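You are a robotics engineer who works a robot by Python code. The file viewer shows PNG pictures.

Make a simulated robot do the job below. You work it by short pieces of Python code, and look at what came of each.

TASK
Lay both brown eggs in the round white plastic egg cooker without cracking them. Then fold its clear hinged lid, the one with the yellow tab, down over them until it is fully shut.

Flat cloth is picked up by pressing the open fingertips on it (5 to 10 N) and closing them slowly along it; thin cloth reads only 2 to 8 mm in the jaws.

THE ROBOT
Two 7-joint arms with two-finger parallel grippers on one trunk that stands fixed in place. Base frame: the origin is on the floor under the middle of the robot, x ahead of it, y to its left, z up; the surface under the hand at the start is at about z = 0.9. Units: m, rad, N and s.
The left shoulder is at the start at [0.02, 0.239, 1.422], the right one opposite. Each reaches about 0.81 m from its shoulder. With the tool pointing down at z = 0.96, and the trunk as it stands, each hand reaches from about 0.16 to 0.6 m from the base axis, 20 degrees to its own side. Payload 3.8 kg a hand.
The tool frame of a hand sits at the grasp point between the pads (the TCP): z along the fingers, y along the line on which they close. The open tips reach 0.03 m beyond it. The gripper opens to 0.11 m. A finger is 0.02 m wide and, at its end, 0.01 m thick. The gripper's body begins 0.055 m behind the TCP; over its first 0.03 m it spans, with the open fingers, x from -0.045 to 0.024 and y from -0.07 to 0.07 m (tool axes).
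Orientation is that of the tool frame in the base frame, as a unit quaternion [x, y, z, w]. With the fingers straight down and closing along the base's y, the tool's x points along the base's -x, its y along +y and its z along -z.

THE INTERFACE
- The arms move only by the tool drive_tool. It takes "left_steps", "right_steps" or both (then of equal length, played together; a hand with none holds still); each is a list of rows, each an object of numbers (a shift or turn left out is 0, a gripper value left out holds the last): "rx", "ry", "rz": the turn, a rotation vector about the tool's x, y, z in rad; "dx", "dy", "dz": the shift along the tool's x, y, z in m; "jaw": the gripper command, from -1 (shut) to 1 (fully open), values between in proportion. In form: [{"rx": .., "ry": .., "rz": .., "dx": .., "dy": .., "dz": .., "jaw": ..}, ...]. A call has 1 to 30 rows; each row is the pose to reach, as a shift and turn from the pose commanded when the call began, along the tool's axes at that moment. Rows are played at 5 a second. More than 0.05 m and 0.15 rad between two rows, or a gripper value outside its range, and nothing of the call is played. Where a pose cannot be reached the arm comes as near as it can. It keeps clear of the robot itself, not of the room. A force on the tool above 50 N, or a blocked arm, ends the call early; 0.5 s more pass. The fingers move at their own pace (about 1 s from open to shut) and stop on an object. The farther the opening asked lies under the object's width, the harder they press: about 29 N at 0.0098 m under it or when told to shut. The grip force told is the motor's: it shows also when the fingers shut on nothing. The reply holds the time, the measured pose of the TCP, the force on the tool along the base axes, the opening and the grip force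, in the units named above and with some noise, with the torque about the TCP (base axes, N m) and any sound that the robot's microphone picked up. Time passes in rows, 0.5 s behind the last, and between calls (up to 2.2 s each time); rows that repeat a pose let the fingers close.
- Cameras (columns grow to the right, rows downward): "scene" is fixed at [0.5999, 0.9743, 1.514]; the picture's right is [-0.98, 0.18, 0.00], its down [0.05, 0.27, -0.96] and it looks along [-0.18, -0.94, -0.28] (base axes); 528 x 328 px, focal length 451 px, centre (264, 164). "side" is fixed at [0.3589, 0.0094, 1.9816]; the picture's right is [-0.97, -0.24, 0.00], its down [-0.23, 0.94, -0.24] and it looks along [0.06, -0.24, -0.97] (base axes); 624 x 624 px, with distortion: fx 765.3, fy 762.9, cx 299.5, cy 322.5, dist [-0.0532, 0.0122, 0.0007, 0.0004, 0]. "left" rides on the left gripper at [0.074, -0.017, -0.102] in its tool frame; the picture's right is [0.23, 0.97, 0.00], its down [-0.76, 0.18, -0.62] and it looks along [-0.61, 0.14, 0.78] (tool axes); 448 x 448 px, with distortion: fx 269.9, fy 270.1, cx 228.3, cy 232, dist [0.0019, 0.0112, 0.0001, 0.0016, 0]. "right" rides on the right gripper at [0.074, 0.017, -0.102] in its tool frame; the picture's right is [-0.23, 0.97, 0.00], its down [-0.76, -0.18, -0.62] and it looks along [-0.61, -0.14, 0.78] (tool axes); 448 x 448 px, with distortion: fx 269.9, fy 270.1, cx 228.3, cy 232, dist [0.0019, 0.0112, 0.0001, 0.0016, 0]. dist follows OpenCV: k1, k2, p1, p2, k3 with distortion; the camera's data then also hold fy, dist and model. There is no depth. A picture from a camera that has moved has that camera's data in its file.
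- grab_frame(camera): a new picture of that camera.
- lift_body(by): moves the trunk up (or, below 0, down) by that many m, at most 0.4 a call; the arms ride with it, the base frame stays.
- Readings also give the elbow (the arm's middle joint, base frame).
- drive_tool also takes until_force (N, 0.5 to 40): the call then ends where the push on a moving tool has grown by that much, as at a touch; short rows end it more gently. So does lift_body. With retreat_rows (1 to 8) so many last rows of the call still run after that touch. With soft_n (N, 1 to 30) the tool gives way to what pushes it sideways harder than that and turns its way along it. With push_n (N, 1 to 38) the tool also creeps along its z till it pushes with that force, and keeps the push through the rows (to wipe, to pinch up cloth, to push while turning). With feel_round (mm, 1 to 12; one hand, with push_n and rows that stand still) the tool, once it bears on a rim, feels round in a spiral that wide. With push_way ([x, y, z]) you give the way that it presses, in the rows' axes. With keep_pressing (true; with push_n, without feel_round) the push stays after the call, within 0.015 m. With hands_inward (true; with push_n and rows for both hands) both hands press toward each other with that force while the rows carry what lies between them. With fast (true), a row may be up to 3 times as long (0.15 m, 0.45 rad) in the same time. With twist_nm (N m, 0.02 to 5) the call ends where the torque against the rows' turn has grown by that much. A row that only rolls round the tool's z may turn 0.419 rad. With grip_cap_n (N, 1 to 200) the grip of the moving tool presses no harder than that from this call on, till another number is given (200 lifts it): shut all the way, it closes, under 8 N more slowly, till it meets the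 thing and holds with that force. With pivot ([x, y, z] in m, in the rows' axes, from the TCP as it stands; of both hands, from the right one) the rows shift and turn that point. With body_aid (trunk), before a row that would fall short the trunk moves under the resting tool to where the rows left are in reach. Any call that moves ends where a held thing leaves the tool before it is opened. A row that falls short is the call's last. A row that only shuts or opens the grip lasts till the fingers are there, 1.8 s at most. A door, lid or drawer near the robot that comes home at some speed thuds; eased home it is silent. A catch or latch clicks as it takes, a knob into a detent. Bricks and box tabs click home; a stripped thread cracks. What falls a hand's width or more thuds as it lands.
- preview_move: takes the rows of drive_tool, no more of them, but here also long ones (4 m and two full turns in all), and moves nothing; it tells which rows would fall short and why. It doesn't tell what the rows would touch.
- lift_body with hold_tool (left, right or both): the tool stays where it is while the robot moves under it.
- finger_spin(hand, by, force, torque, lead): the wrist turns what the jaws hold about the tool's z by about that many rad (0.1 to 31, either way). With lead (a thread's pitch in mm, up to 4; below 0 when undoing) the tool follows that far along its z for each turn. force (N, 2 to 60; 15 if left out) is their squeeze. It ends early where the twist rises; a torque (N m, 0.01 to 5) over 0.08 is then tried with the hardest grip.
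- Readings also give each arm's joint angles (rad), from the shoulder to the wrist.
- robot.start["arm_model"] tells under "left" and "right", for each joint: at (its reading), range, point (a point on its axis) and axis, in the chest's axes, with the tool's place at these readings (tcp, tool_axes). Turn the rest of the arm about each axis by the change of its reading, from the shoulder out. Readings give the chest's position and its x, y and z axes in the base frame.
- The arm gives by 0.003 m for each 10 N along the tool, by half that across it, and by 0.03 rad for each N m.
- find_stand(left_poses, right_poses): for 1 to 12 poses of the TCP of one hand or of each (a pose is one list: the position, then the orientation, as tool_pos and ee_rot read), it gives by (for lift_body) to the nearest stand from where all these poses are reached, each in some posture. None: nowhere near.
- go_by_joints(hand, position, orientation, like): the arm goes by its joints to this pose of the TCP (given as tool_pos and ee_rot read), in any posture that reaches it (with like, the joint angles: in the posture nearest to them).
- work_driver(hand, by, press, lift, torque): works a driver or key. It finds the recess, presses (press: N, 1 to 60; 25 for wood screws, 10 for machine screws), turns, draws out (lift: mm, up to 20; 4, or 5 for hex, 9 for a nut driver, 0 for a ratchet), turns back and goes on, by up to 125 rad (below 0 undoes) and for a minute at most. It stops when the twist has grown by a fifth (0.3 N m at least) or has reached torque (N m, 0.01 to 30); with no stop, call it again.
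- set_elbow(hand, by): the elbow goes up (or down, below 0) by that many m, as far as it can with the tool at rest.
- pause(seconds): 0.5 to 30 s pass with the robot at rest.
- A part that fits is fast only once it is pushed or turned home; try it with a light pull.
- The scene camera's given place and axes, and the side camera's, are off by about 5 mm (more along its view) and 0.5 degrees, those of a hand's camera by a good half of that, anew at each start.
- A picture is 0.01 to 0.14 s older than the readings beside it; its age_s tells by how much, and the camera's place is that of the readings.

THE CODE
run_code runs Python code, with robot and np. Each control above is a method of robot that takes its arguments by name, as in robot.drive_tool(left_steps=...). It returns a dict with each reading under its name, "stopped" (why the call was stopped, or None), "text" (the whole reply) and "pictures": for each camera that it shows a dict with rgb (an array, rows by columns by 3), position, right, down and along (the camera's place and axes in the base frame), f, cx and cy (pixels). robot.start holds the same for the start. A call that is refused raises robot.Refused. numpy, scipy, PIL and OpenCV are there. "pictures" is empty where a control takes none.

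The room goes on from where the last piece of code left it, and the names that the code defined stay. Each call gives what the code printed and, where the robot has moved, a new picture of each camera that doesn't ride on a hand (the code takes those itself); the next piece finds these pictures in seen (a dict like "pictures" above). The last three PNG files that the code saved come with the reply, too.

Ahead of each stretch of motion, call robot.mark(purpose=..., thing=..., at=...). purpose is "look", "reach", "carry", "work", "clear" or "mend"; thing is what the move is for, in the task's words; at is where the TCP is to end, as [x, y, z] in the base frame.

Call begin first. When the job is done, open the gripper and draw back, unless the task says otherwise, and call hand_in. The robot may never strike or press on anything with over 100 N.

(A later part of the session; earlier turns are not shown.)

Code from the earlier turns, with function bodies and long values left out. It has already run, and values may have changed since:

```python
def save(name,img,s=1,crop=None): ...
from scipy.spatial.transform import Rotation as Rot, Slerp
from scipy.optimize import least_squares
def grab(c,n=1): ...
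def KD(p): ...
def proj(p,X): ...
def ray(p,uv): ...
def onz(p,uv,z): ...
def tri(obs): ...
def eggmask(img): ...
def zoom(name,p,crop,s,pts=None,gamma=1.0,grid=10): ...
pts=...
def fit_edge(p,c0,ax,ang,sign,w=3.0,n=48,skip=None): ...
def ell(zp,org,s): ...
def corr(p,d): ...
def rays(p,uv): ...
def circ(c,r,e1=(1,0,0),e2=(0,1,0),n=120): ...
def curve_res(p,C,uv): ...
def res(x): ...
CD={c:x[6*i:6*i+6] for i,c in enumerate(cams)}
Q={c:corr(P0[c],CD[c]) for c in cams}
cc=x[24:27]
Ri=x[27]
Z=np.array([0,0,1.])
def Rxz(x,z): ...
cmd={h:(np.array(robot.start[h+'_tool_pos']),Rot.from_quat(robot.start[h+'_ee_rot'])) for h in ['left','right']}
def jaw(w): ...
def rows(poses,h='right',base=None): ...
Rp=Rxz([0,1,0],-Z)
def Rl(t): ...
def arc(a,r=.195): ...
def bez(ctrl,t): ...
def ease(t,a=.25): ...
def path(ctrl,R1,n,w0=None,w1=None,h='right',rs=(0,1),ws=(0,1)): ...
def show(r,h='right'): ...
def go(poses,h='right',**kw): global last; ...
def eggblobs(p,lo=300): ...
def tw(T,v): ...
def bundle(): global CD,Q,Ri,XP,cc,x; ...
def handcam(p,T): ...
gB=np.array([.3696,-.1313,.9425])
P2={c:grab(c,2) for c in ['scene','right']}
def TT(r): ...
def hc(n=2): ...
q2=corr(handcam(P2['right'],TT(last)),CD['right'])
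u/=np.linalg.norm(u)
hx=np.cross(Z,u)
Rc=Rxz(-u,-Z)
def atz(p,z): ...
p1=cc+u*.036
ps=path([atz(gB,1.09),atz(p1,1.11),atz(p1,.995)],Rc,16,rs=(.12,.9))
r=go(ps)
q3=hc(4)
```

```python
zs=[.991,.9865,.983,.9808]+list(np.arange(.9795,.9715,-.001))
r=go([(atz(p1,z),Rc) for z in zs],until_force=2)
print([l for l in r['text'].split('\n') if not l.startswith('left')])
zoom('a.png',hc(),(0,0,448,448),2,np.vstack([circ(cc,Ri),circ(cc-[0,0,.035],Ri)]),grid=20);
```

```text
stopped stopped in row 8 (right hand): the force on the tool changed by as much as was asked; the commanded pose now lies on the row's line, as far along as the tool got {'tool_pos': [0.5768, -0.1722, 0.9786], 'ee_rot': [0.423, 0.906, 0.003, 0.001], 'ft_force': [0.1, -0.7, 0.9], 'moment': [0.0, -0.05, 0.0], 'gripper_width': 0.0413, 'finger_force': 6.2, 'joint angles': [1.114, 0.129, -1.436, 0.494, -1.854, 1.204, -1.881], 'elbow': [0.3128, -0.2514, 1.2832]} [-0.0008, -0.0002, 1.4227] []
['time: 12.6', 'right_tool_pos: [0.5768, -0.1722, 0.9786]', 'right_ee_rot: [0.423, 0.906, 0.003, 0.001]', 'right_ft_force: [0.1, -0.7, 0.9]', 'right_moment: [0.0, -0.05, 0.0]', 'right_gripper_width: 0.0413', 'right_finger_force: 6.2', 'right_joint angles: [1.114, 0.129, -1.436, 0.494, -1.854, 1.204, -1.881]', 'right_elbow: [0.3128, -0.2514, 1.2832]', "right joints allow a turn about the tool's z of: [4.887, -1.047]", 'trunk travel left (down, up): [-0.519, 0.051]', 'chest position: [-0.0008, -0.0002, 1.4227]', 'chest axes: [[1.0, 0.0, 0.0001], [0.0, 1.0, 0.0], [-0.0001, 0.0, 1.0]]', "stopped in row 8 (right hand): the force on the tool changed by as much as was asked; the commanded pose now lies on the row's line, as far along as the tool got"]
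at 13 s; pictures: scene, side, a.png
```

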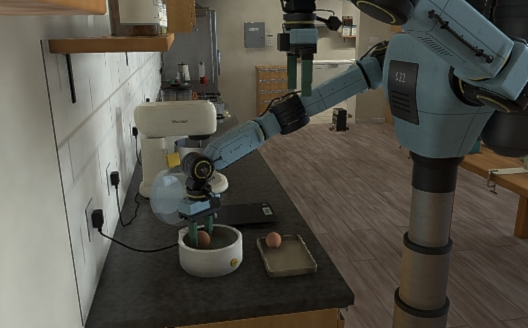

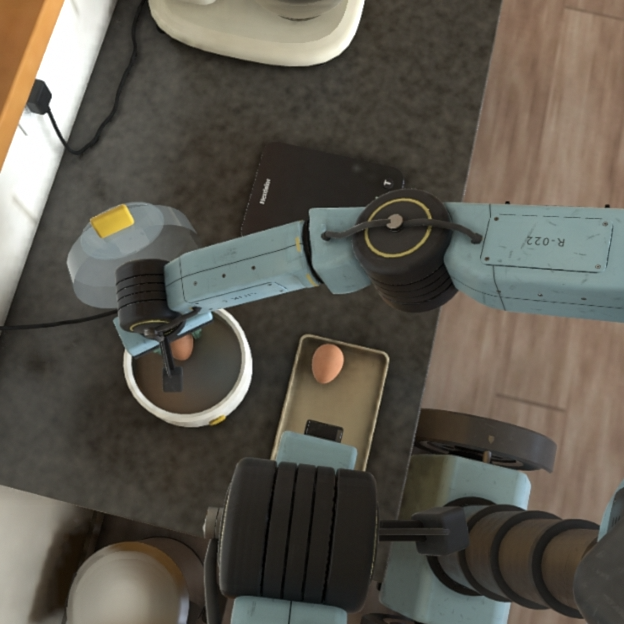

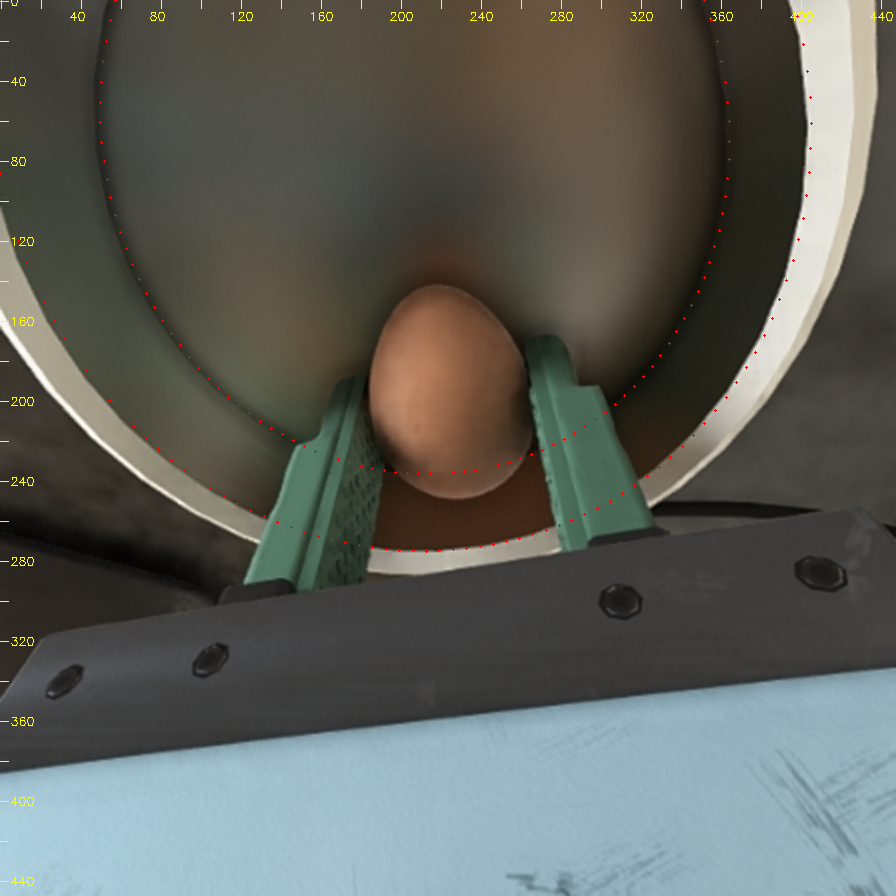

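```python
cmd['right']=(atz(p1,.978),Rc)
r=robot.pause(seconds=.5); show(r)
if r['right_mean force'][2]>-.2:
    robot.mark(purpose='clear',thing='first brown egg',at=atz(p1,.978).tolist())
    r=go([(cmd['right'][0],Rc,.054)])
zoom('a.png',hc(),(0,0,448,448),2,grid=20);
```

```text
stopped None {'tool_pos': [0.5768, -0.1722, 0.9786], 'ee_rot': [0.423, 0.906, 0.002, 0.0], 'ft_force': [0.0, -0.3, 0.1], 'mean force': [-0.3, -0.22, 0.21], 'moment': [0.03, 0.02, -0.01], 'gripper_width': 0.0413, 'finger_force': 7.0, 'joint angles': [1.114, 0.129, -1.436, 0.494, -1.854, 1.204, -1.881], 'elbow': [0.3128, -0.2514, 1.2832]} [-0.0007, -0.0002, 1.4227] []
stopped None {'tool_pos': [0.5768, -0.1721, 0.9786], 'ee_rot': [0.423, 0.906, 0.002, 0.0], 'ft_force': [-0.6, -0.7, -0.8], 'mean force': [0.26, 0.28, -0.01], 'moment': [0.01, -0.03, 0.03], 'gripper_width': 0.0543, 'finger_force': 0.1, 'joint angles': [1.114, 0.129, -1.436, 0.494, -1.854, 1.204, -1.881], 'elbow': [0.3128, -0.2514, 1.2832]} [-0.0007, -0.0002, 1.4227] []
at 14 s; pictures: scene, side, a.png
```

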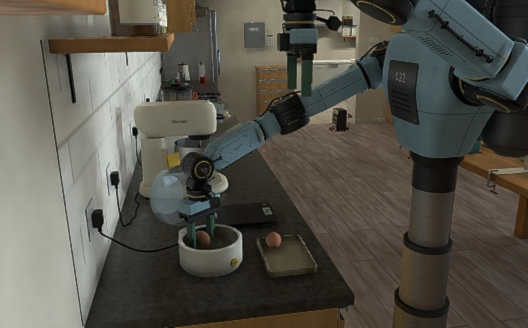

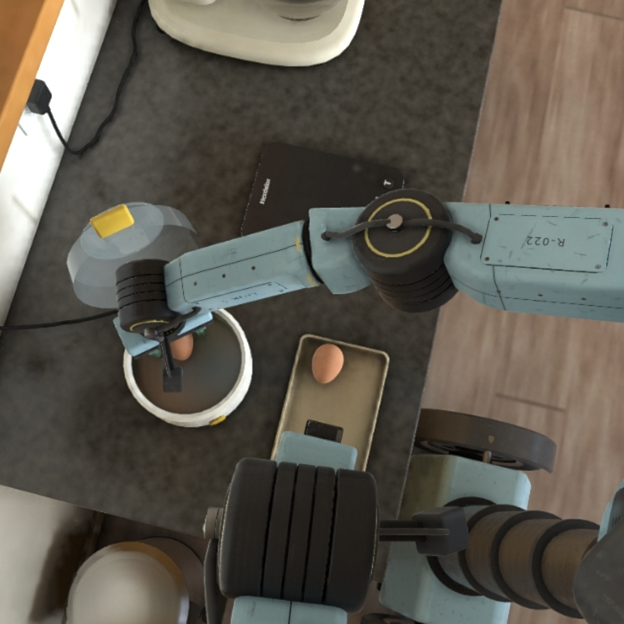

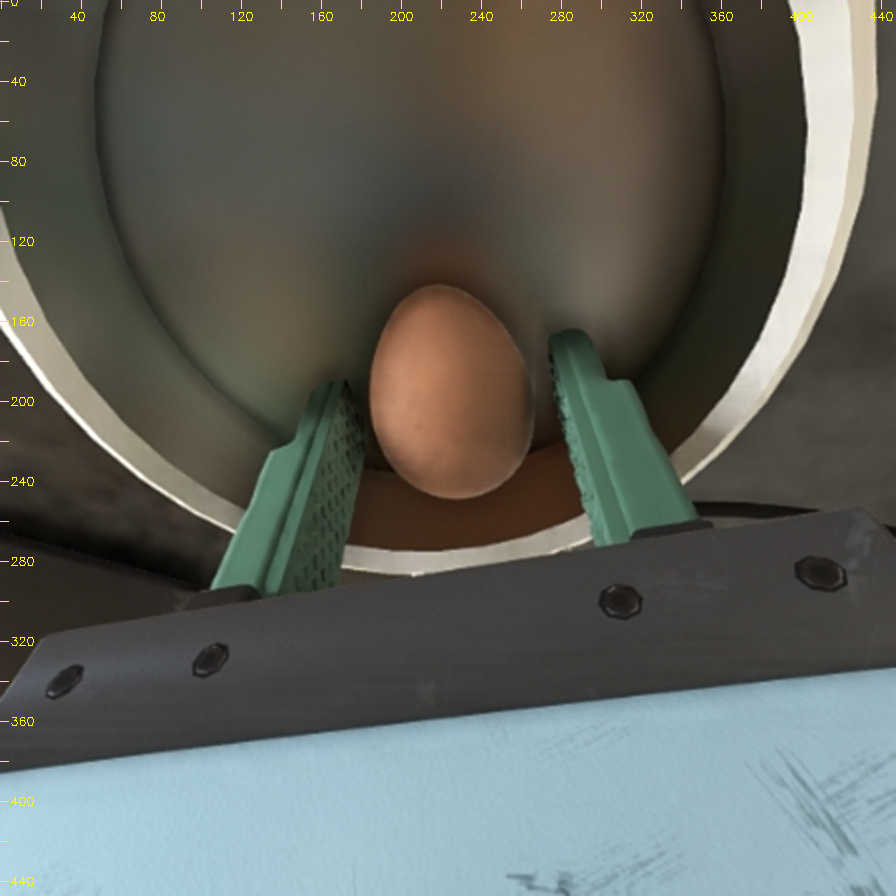

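```python
gA=np.array([.3695,-.1962,.9425])
robot.mark(purpose='reach',thing='second brown egg',at=gA.tolist())
ps=path([atz(p1,1.02),atz(p1,1.05),atz(p1,1.09),atz(gA,1.09),atz(gA,1.05),atz(gA,1.02),atz(gA,.99),gA],Rp,20,rs=(.12,.75))
for q in ps: print(q[0])
r=go(ps)
zoom('a.png',hc(),(0,0,448,448),2,grid=20);
zoom('b.png',grab('scene',2),(140,140,330,290),6,gamma=.6);
```

```text
[ 0.5781 -0.1734  0.9804]
[ 0.5781 -0.1734  0.9874]
[ 0.5779 -0.1734  0.9992]
[ 0.5759 -0.1736  1.0156]
[ 0.5671 -0.1746  1.0346]
[ 0.5492 -0.1765  1.0496]
[ 0.5276 -0.1789  1.0586]
[ 0.5047 -0.1814  1.0635]
[ 0.4814 -0.1839  1.0654]
[ 0.458  -0.1865  1.0645]
[ 0.4349 -0.189   1.0609]
[ 0.4126 -0.1915  1.0537]
[ 0.3925 -0.1937  1.0419]
[ 0.3777 -0.1953  1.0238]
[ 0.3711 -0.196   1.0013]
[ 0.3697 -0.1962  0.9802]
[ 0.3695 -0.1962  0.9637]
[ 0.3695 -0.1962  0.9519]
[ 0.3695 -0.1962  0.9449]
[ 0.3695 -0.1962  0.9425]
stopped None {'tool_pos': [0.3689, -0.1956, 0.9437], 'ee_rot': [0.706, 0.708, 0.0, 0.0], 'ft_force': [-0.4, 0.2, 0.0], 'moment': [0.01, -0.01, 0.01], 'gripper_width': 0.0543, 'finger_force': 0.0, 'joint angles': [0.843, 0.712, -1.52, 1.698, -2.192, 1.236, -0.494], 'elbow': [0.2189, -0.4274, 1.2471]} [-0.0006, -0.0002, 1.4227] []
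at 18 s; pictures: scene, side, a.png, b.png
```

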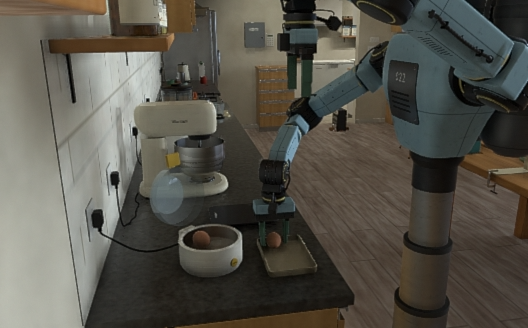

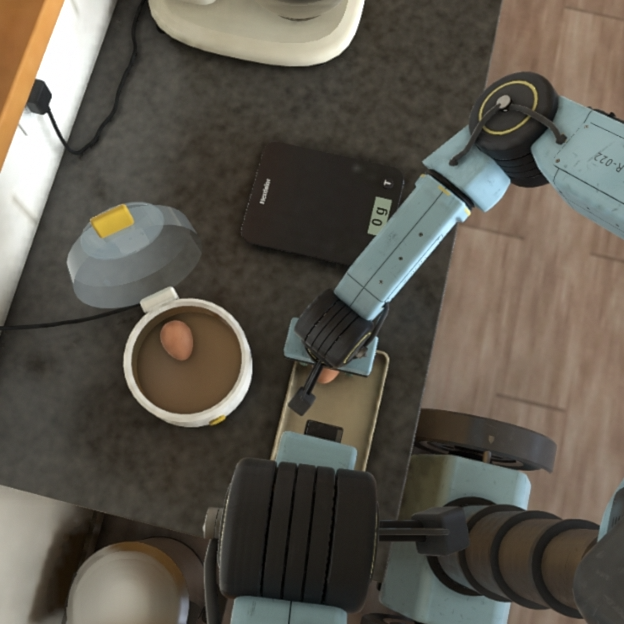

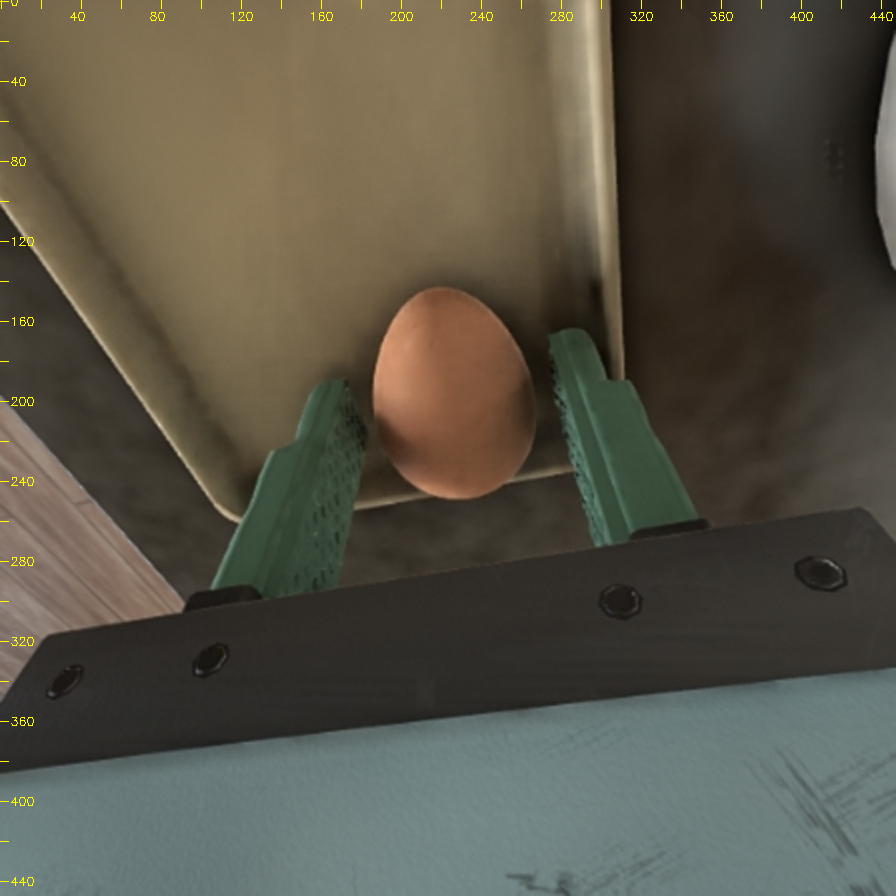

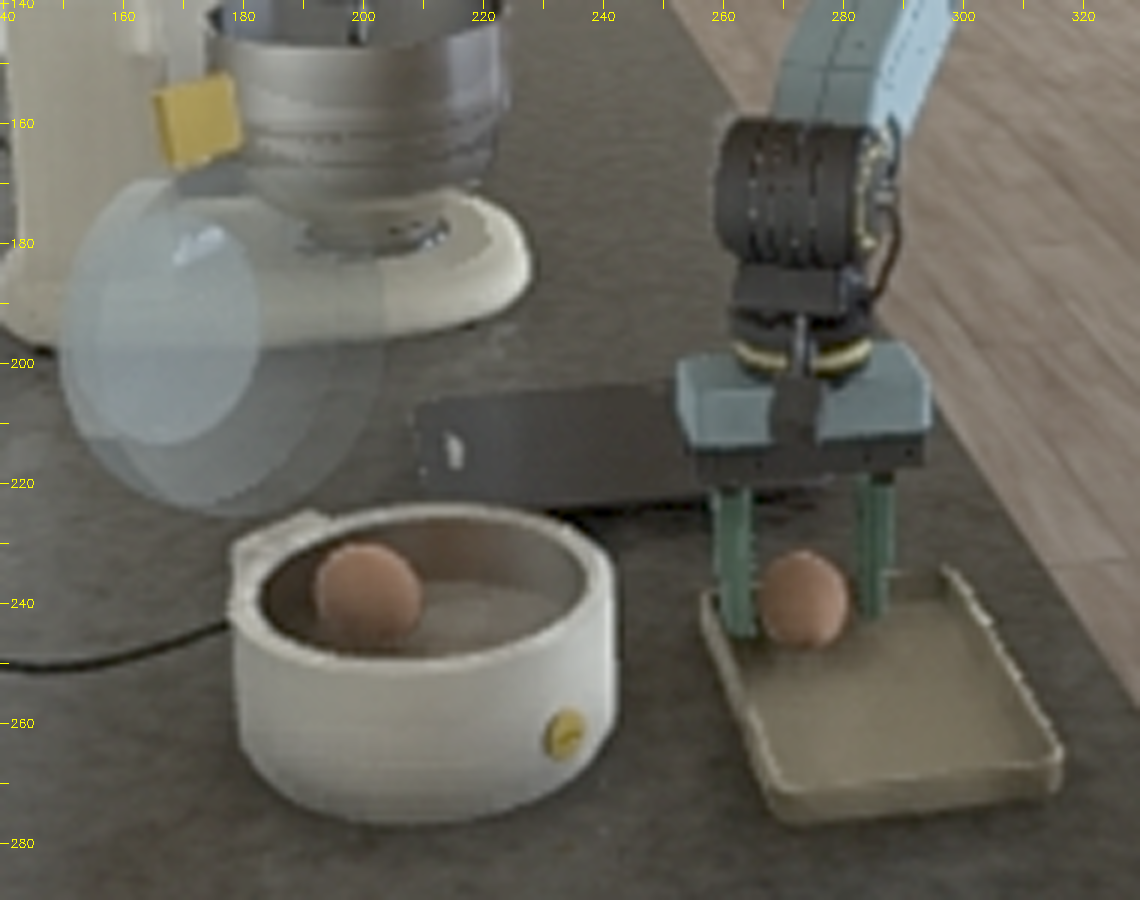

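```python
r=go([(cmd['right'][0],cmd['right'][1],0.0)],grip_cap_n=6)
s4=corr(grab('side',4),CD['side'])
for bb in eggblobs(s4):
    vv,uu=np.nonzero(bb[2]); d=rays(s4,np.c_[uu,vv]); W=s4['position']+d*((.959-s4['position'][2])/d[:,2:])-cc
    print(bb[0],(W@u).min(),(W@u).max(),(W@hx).min(),(W@hx).max())
zoom('a.png',hc(),(0,0,448,448),2,grid=20);zoom('b.png',s4,(55,190,265,440),4);
```

```text
stopped None {'tool_pos': [0.3688, -0.1956, 0.9437], 'ee_rot': [0.706, 0.708, 0.0, 0.0], 'ft_force': [-0.1, -0.1, 0.6], 'mean force': [-0.1, -0.1, 0.02], 'moment': [0.02, 0.0, 0.03], 'gripper_width': 0.0413, 'finger_force': 8.0, 'joint angles': [0.843, 0.712, -1.52, 1.698, -2.192, 1.236, -0.492], 'elbow': [0.2189, -0.4274, 1.2471]} [-0.0007, -0.0002, 1.4227] []
[12.1795 39.9147] 0.5333308054695253 0.6304435069429738 -0.0008000364811265603 0.07039031417807608
[177.1272 339.3036] 0.0032052897845201316 0.060559397717941915 -0.02098653345533934 0.02117466992385705
at 19 s; pictures: scene, side, a.png, b.png
```

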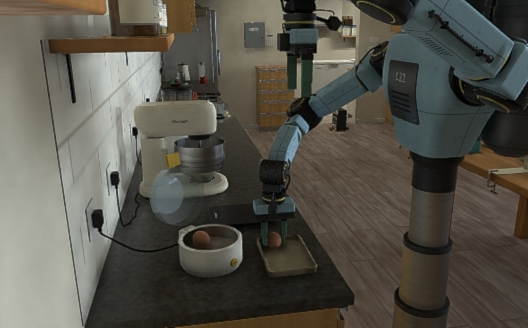

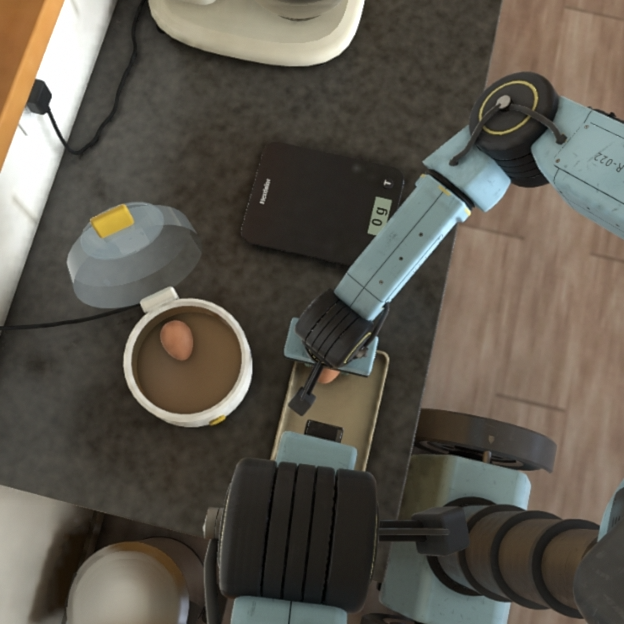

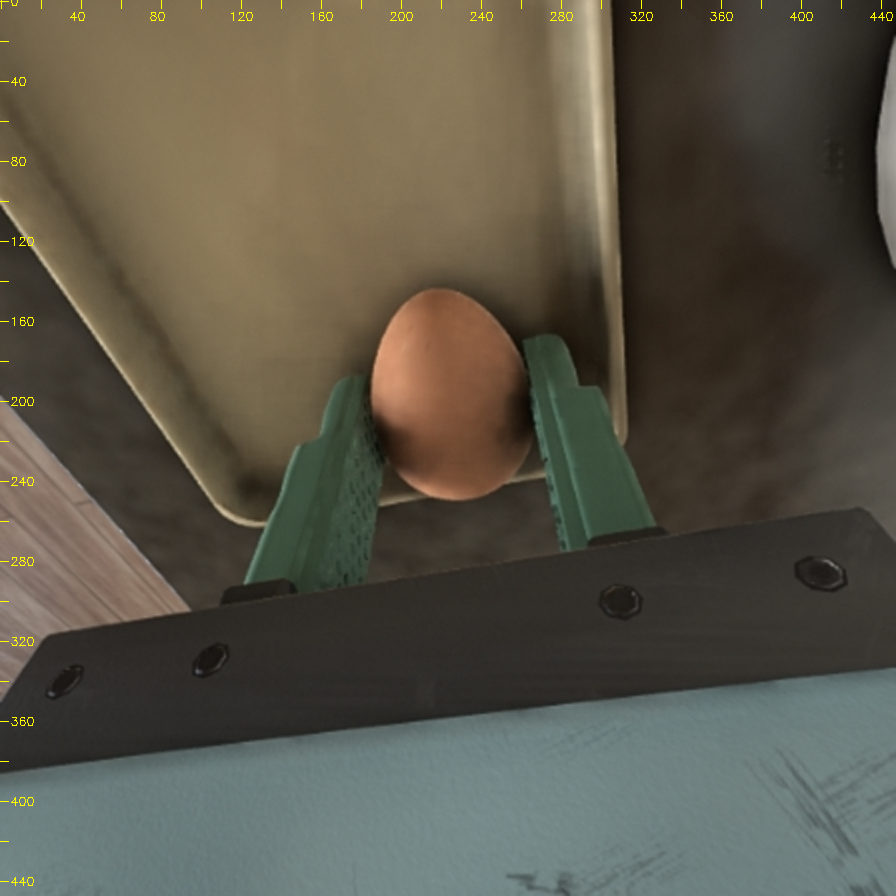

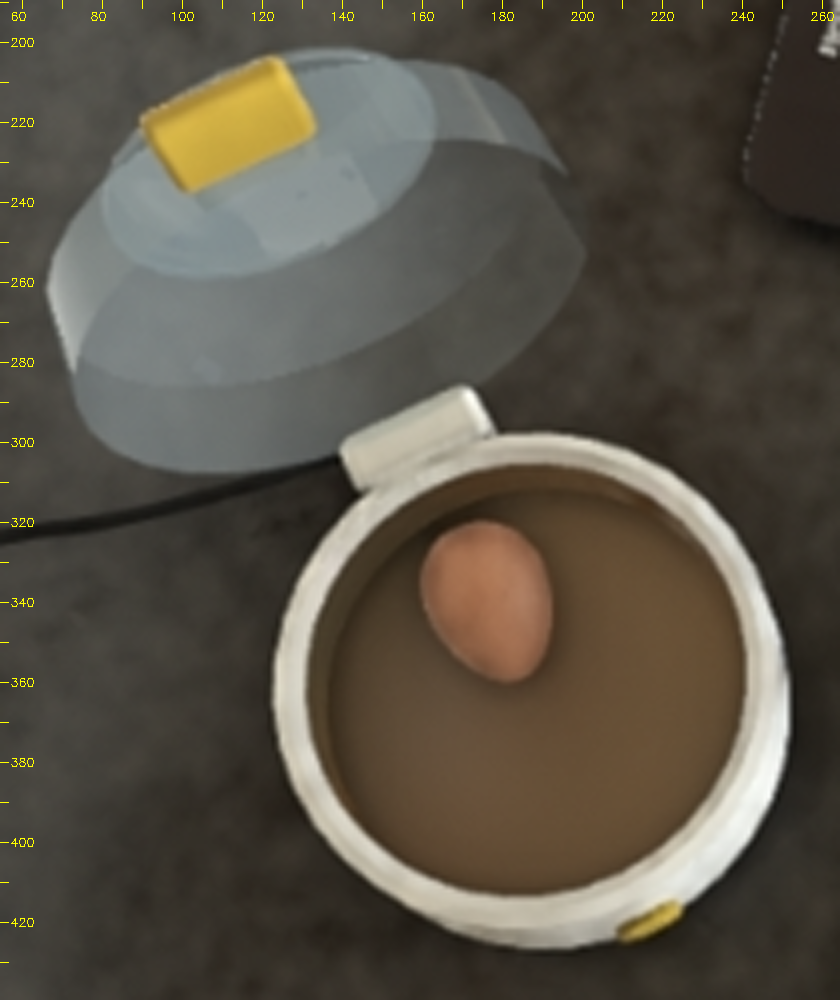

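```python
p2=cc-u*.0305
robot.mark(purpose='carry',thing='second brown egg',at=atz(p2,.978).tolist())
r=go(path([atz(gA,1.06),atz(gA,1.08),atz(p2,1.09),atz(p2,1.06),atz(p2,.987)],Rc,17,rs=(.12,.8)))
zoom('b.png',hc(),(0,0,448,448),2,grid=20);
if r['stopped'] is None and r['right_gripper_width']>.039 and abs(r['right_ft_force'][2])<2.5:
    r=go([(atz(p2,z),Rc) for z in [.984,.982,.9806]+list(np.arange(.9795,.9735,-.001))],until_force=2)
zoom('a.png',hc(),(0,0,448,448),2,grid=20);
```

```text
stopped None {'tool_pos': [0.5349, -0.1235, 0.9881], 'ee_rot': [0.422, 0.906, 0.0, 0.0], 'ft_force': [-0.3, 0.3, -0.2], 'moment': [0.0, -0.05, 0.0], 'gripper_width': 0.0412, 'finger_force': 7.9, 'joint angles': [1.098, 0.241, -1.496, 0.923, -1.922, 1.267, -1.548], 'elbow': [0.3051, -0.2874, 1.2788]} [-0.0007, -0.0002, 1.4227] []
stopped stopped in row 7 (right hand): the force on the tool changed by as much as was asked; the commanded pose now lies on the row's line, as far along as the tool got {'tool_pos': [0.536, -0.1223, 0.9801], 'ee_rot': [0.424, 0.906, 0.0, 0.0], 'ft_force': [0.3, -0.1, 0.3], 'moment': [0.04, 0.0, 0.0], 'gripper_width': 0.0412, 'finger_force': 7.9, 'joint angles': [1.086, 0.222, -1.499, 0.883, -1.923, 1.248, -1.566], 'elbow': [0.3028, -0.2813, 1.274]} [-0.0007, -0.0002, 1.4227] []
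at 25 s; pictures: scene, side, b.png, a.png
```

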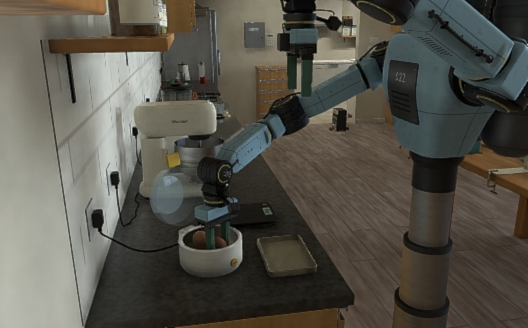

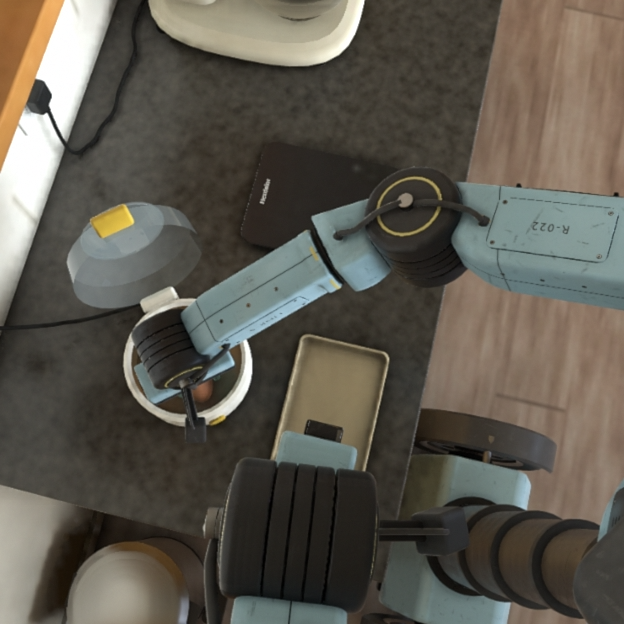

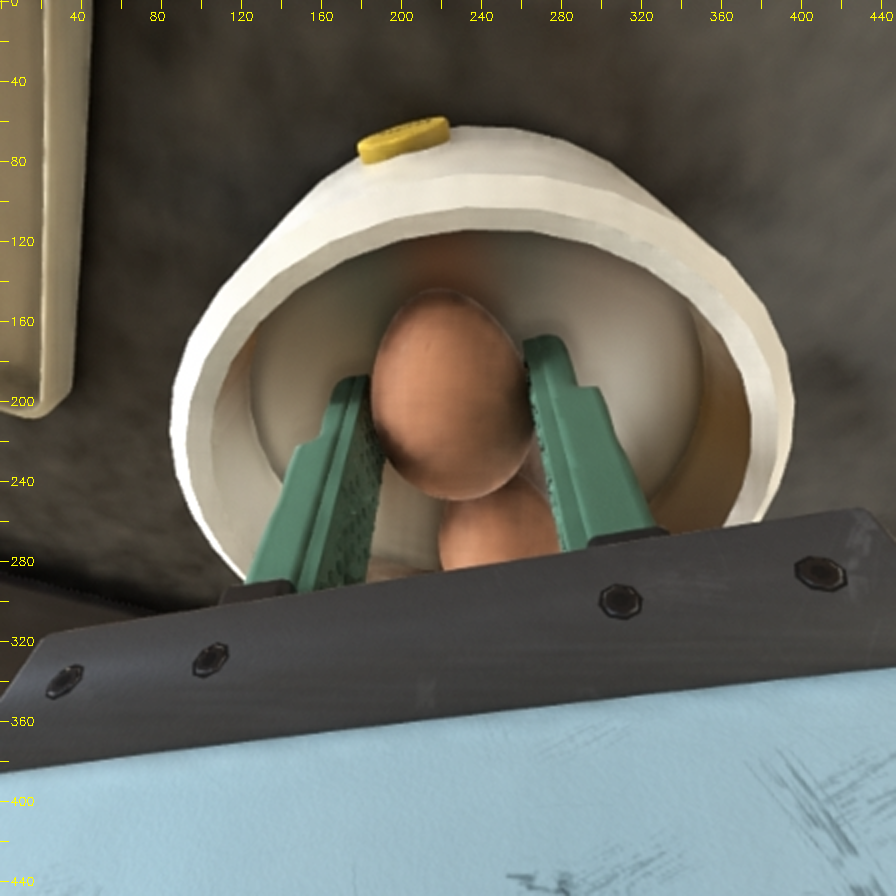

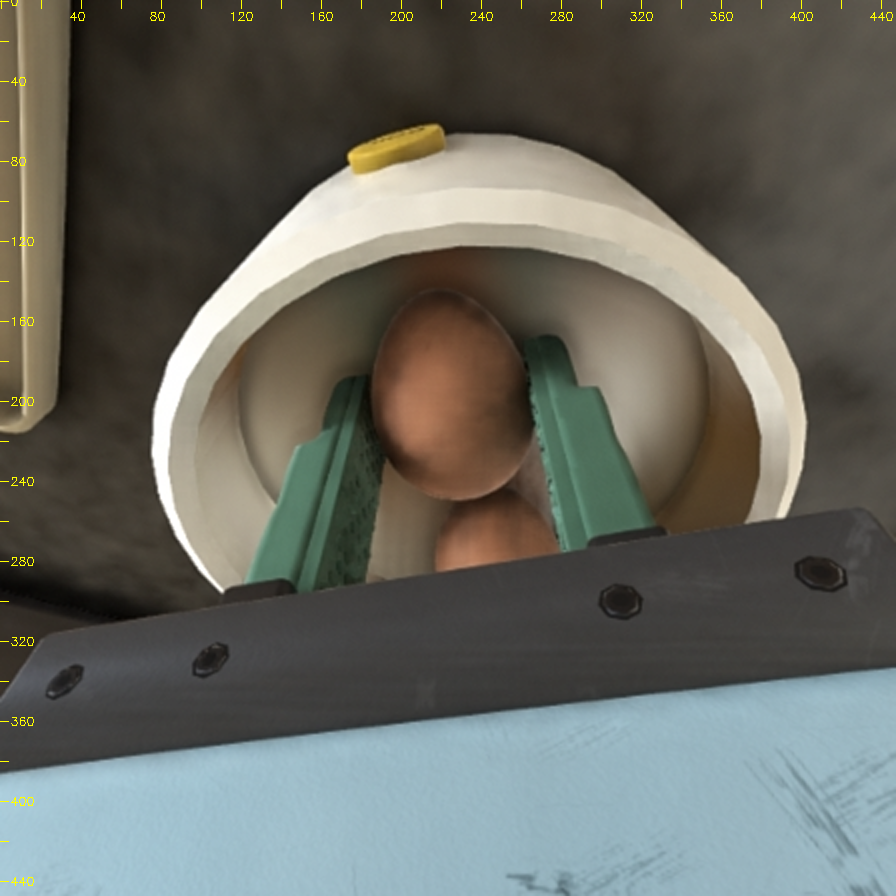

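```python
cmd['right']=(atz(p2,.9788),Rc)
robot.mark(purpose='clear',thing='second brown egg',at=atz(p2,.979).tolist())
r=go([(cmd['right'][0],Rc,.054)])
zoom('c.png',hc(),(0,0,448,448),2,grid=20);
zs_=lambda a:np.array(a,float)/5+[55,190]-.5
zc_=lambda a:np.array(a,float)/6+[140,140]-.5
obs=[('side',0,zs_([(93,480),(105,530),(160,572),(230,589),(300,592),(380,583),(610,470),(680,410),(720,350)])),
('scene',0,zc_([(384,300),(383,350),(370,400),(345,450),(300,495),(240,516)])),
('side',1,zs_([(100,450),(170,476),(260,482),(360,465),(460,425),(560,365),(630,300)])),
('scene',1,zc_([(60,350),(75,270),(110,205),(160,180),(75,425),(120,480)])),
('side',2,zs_([(128,245),(160,320),(260,346),(400,315),(510,230),(544,160),(510,85),(420,60)])),
('scene',2,zc_([(260,315),(245,250),(190,212),(97,340),(110,410),(160,444),(230,400)]))]
def lidf(H2,a):
    a=np.radians(a); er=-u*np.cos(a)+Z*np.sin(a); en=u*np.cos(a-np.pi/2)+Z*np.cos(a)
    H=cc+u*H2[0]+Z*H2[1]; O=H+er*H2[0]-en*H2[1]; return H,O,er,en
def lidcurves(y):
    H,O,er,en=lidf(y[:2],y[2]); return [circ(O+en*.0005,y[3],er,hx),circ(O+en*y[4],y[5],er,hx),circ(O+en*y[6],y[7],er,hx)]
def lres(y):
    C=lidcurves(y); return np.concatenate([curve_res(Q[c],C[i],uv) for c,i,uv in obs])
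s=least_squares(lres,[.095,.005,103,.084,.03,.08,.06,.055],x_scale=[.001,.001,1,.001,.001,.001,.001,.001],loss='soft_l1'); y=s.x
print(y,s.cost,np.sqrt(np.diag(np.linalg.inv(s.jac.T@s.jac))),s.fun.round(1))
H,O,er,en=lidf(y[:2],y[2])
tc=[]
for a_,b_ in zip(zs_([(176,150),(345,68),(397,160),(238,242)]),zc_([(157,92),(231,75),(246,150),(175,171)])):
    X,e=tri([(Q['side'],a_),(Q['scene'],b_)]); tc.append(X); print(X,e,(X-O)@np.array([er,hx,en]).T)
M=np.vstack(lidcurves(y)+[np.array(tc),H+np.linspace(-.03,.03,20)[:,None]*hx])
zoom('a.png',Q['scene'],(140,140,260,280),7,M,gamma=.6);zoom('b.png',Q['side'],(55,190,265,340),5,M);
```

```text
stopped None {'tool_pos': [0.536, -0.1223, 0.9801], 'ee_rot': [0.424, 0.906, 0.0, 0.0], 'ft_force': [0.8, 0.4, -0.1], 'mean force': [-0.36, -0.04, 0.23], 'moment': [0.0, -0.02, 0.03], 'gripper_width': 0.054, 'finger_force': 0.0, 'joint angles': [1.086, 0.222, -1.499, 0.883, -1.923, 1.248, -1.566], 'elbow': [0.3028, -0.2813, 1.274]} [-0.0007, -0.0002, 1.4227] []
[ 0.0947  0.0024 99.6985  0.0848  0.0351  0.0823  0.061   0.0561] 8.56434364704593 [0.0005 0.0013 0.8982 0.0008 0.0013 0.0011 0.0012 0.0006] [ 0.  -0.5 -0.   0.1 -0.3 -1.1  0.4 -0.1  0.1  0.6  0.7  0.8  0.6  0.2
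 -0.1 -0.8 -0.2 -0.2 -0.1  0.5  0.4  0.1  0.   0.6  0.2  2.  -0.5 -0.3
 -0.2  0.1 -0.2 -0.8 -0.   0.1 -0.3 -0.8  0.6 -0.1  0.1  3.7  1.3 -0.3
  1.1]
[ 0.6614 -0.2406  1.1834] [array([0.3, 0.2]), array([-0.2, -0.1])] [0.1202 0.0205 0.0127]
[ 0.6292 -0.2683  1.1826] [array([1.2, 0.5]), array([-0.5, -0.2])] [ 0.1195 -0.022   0.0133]
[ 0.6235 -0.2615  1.1473] [array([0.5, 0.2]), array([-0.2, -0.1])] [ 0.0832 -0.0219  0.0105]
[ 0.6549 -0.2336  1.147 ] [array([-0.3, -0.1]), array([ 0.1, -0. ])] [0.0827 0.02   0.0094]
at 26 s; pictures: scene, side, c.png, a.png, b.png
```

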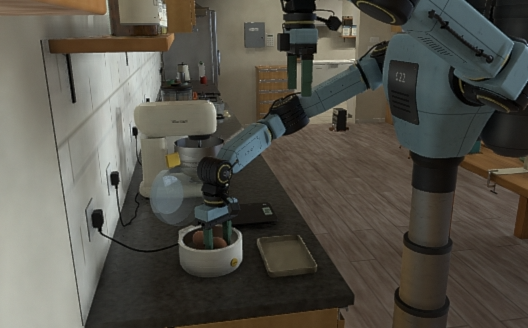

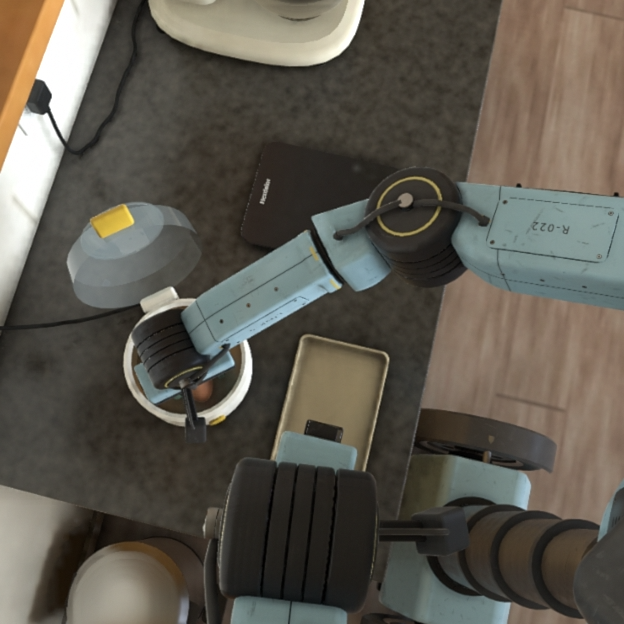

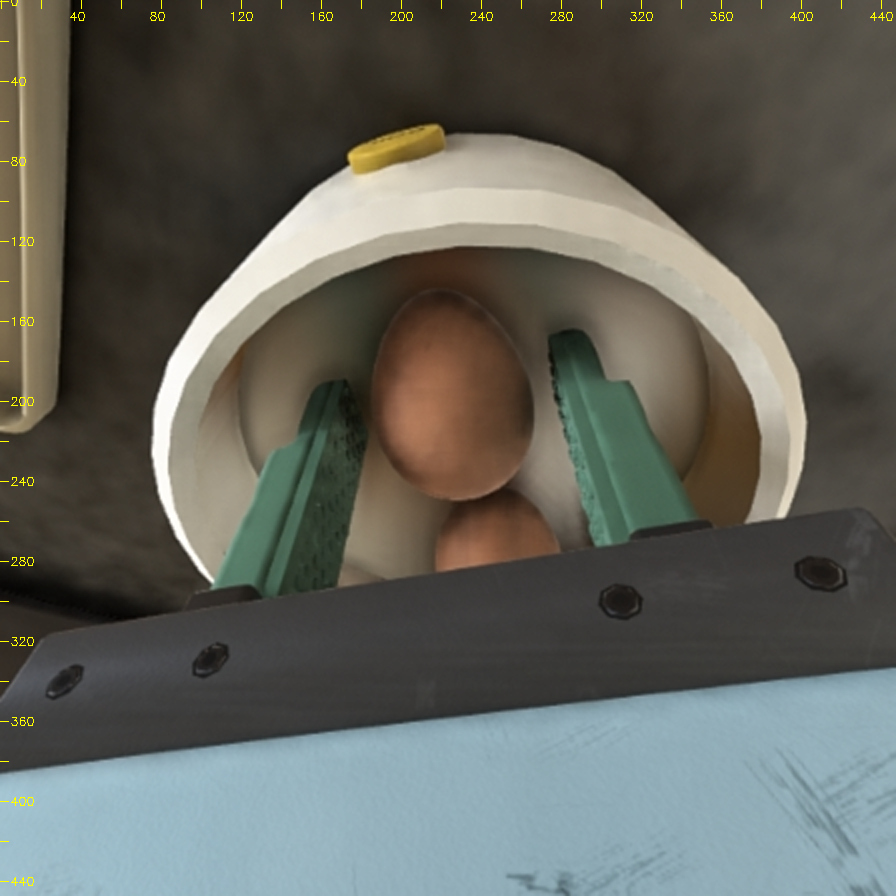

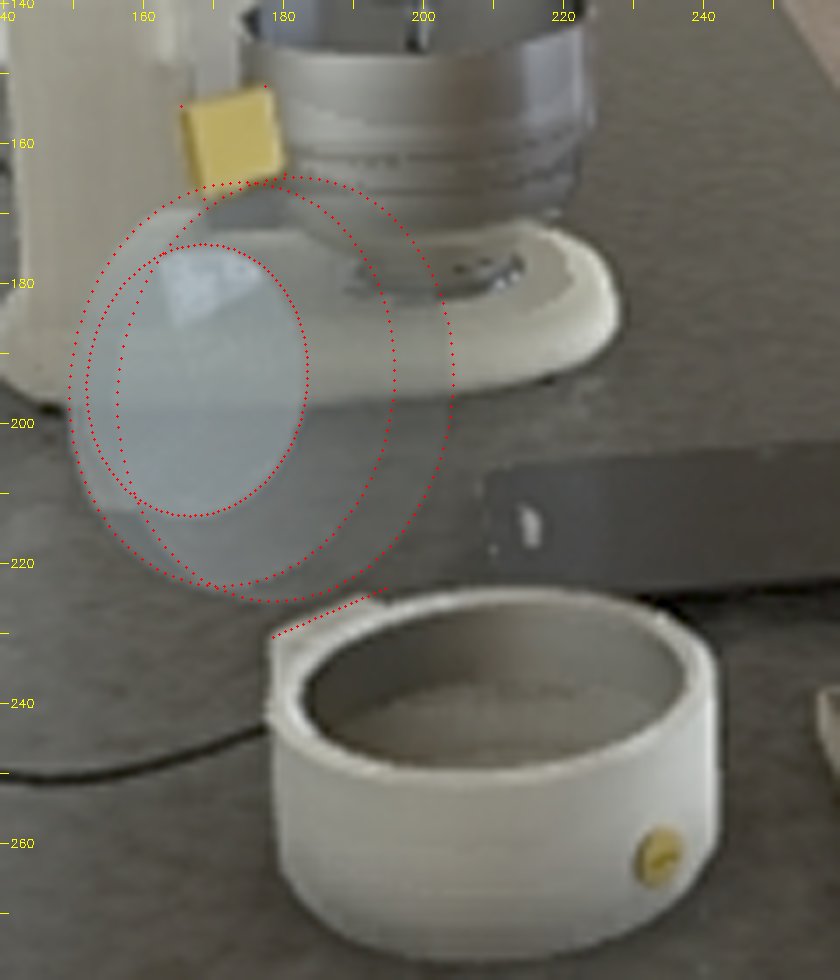

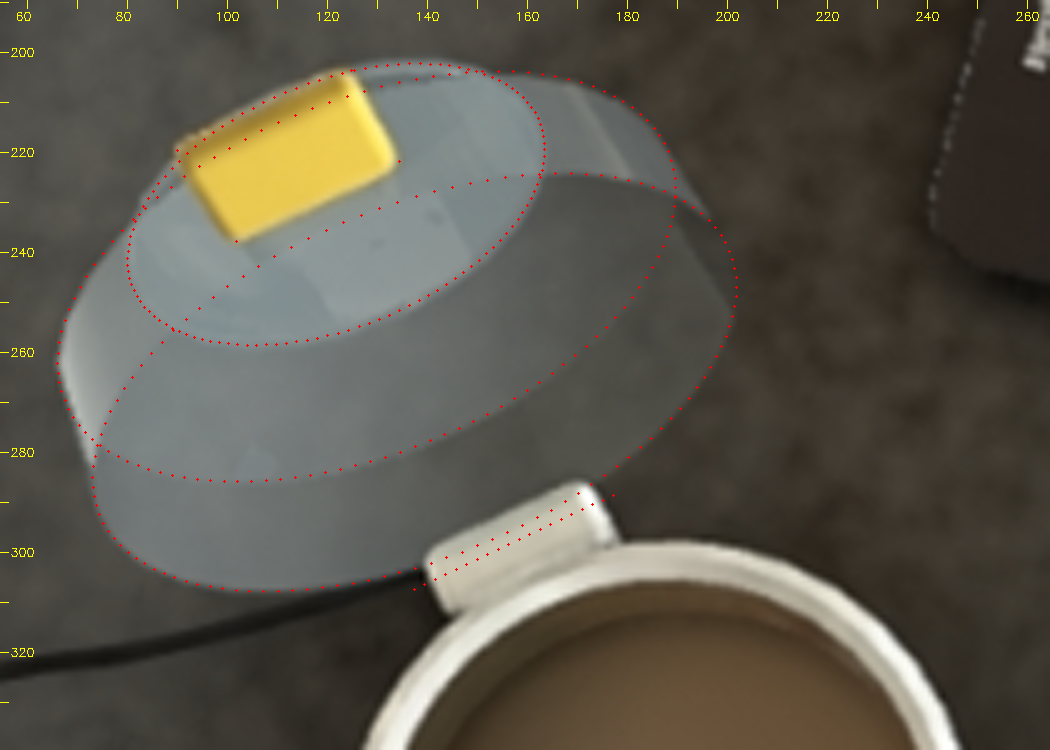

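```python
a0=y[2]; H2=y[:2].copy(); lat=-.0008
def lidpose(a,er_=.105,en_=.0118):
    H,O,er,en=lidf(H2,a); t=20+33*(a0-max(a,0))/a0; R=Rl(t)
    return (O+er*er_+en*en_+hx*lat-R.apply([0,0,.017]),R)
gT,RT=lidpose(a0); print(gT,lidpose(0)[0])
ps=path([atz(p2,1.05),atz(p2,1.12),atz(p2,1.20),gT-u*.06+Z*.055,gT],RT,15,.054,.060,rs=(.2,.95),ws=(.25,.35))
for q in ps: print(round((q[0]-cc)@u,4),round(q[0][2],4),q[2])
print(robot.preview_move(right_steps=rows(ps+[lidpose(a) for a in np.linspace(a0,-2,14)]))['text'])
```

```text
[ 0.6391 -0.2472  1.1845] [ 0.4781 -0.0555  0.993 ]
-0.0305 0.9829 0.054
-0.0305 0.9951 0.054
-0.0304 1.0155 0.054
-0.03 1.0437 0.054
-0.0283 1.0742 0.05566666666666666
-0.0243 1.1045 0.06
-0.0164 1.134 0.06
-0.0031 1.1615 0.06
0.0167 1.1846 0.06
0.0426 1.2004 0.06
0.0724 1.2066 0.06
0.1003 1.2027 0.06
0.1188 1.1943 0.06
0.1287 1.1872 0.06
0.1318 1.1845 0.06
every row is in reach
at 26 s; pictures: scene, side
```

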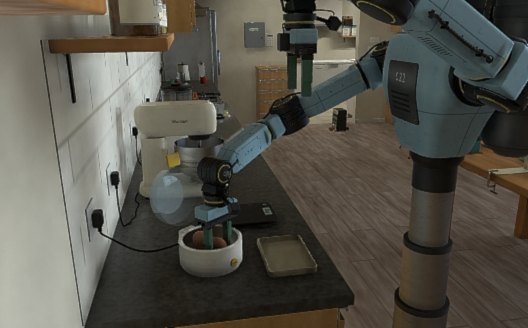

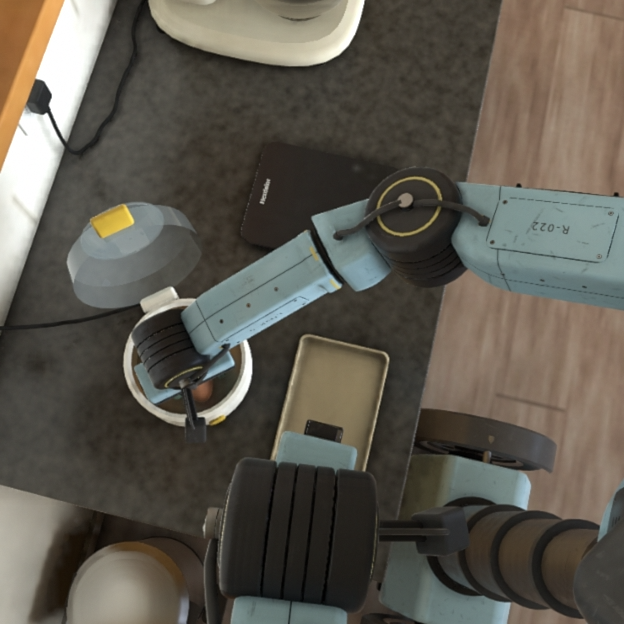

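```python
robot.mark(purpose='reach',thing='yellow tab of the clear hinged lid',at=gT.tolist())
r=go(ps)
q5=hc(4); s5=corr(grab('side',3),CD['side']); c5=corr(grab('scene',3),CD['scene'])
def tabbox(a):
    H,O,er,en=lidf(H2,a); return np.array([O+er*e+hx*(lat+l)+en*n for e in np.linspace(.084,.12,8) for l in (-.021,.021) for n in (.008,.016)])
zoom('a.png',q5,(0,0,448,448),2,np.vstack(lidcurves(y)+[tabbox(a0)]),grid=20);zoom('b.png',c5,(130,90,280,280),5,gamma=.6);zoom('c.png',s5,(30,170,265,440),4);
```

```text
stopped None {'tool_pos': [0.6383, -0.2474, 1.1834], 'ee_rot': [0.417, 0.893, -0.074, 0.156], 'ft_force': [0.5, -0.2, 0.2], 'moment': [0.0, -0.04, -0.03], 'gripper_width': 0.06, 'finger_force': 0.0, 'joint angles': [1.452, 0.372, -1.529, 0.923, -2.004, 1.459, -1.684], 'elbow': [0.3319, -0.3256, 1.3855]} [-0.0006, -0.0001, 1.4227] []
at 29 s; pictures: scene, side, a.png, b.png, c.png
```

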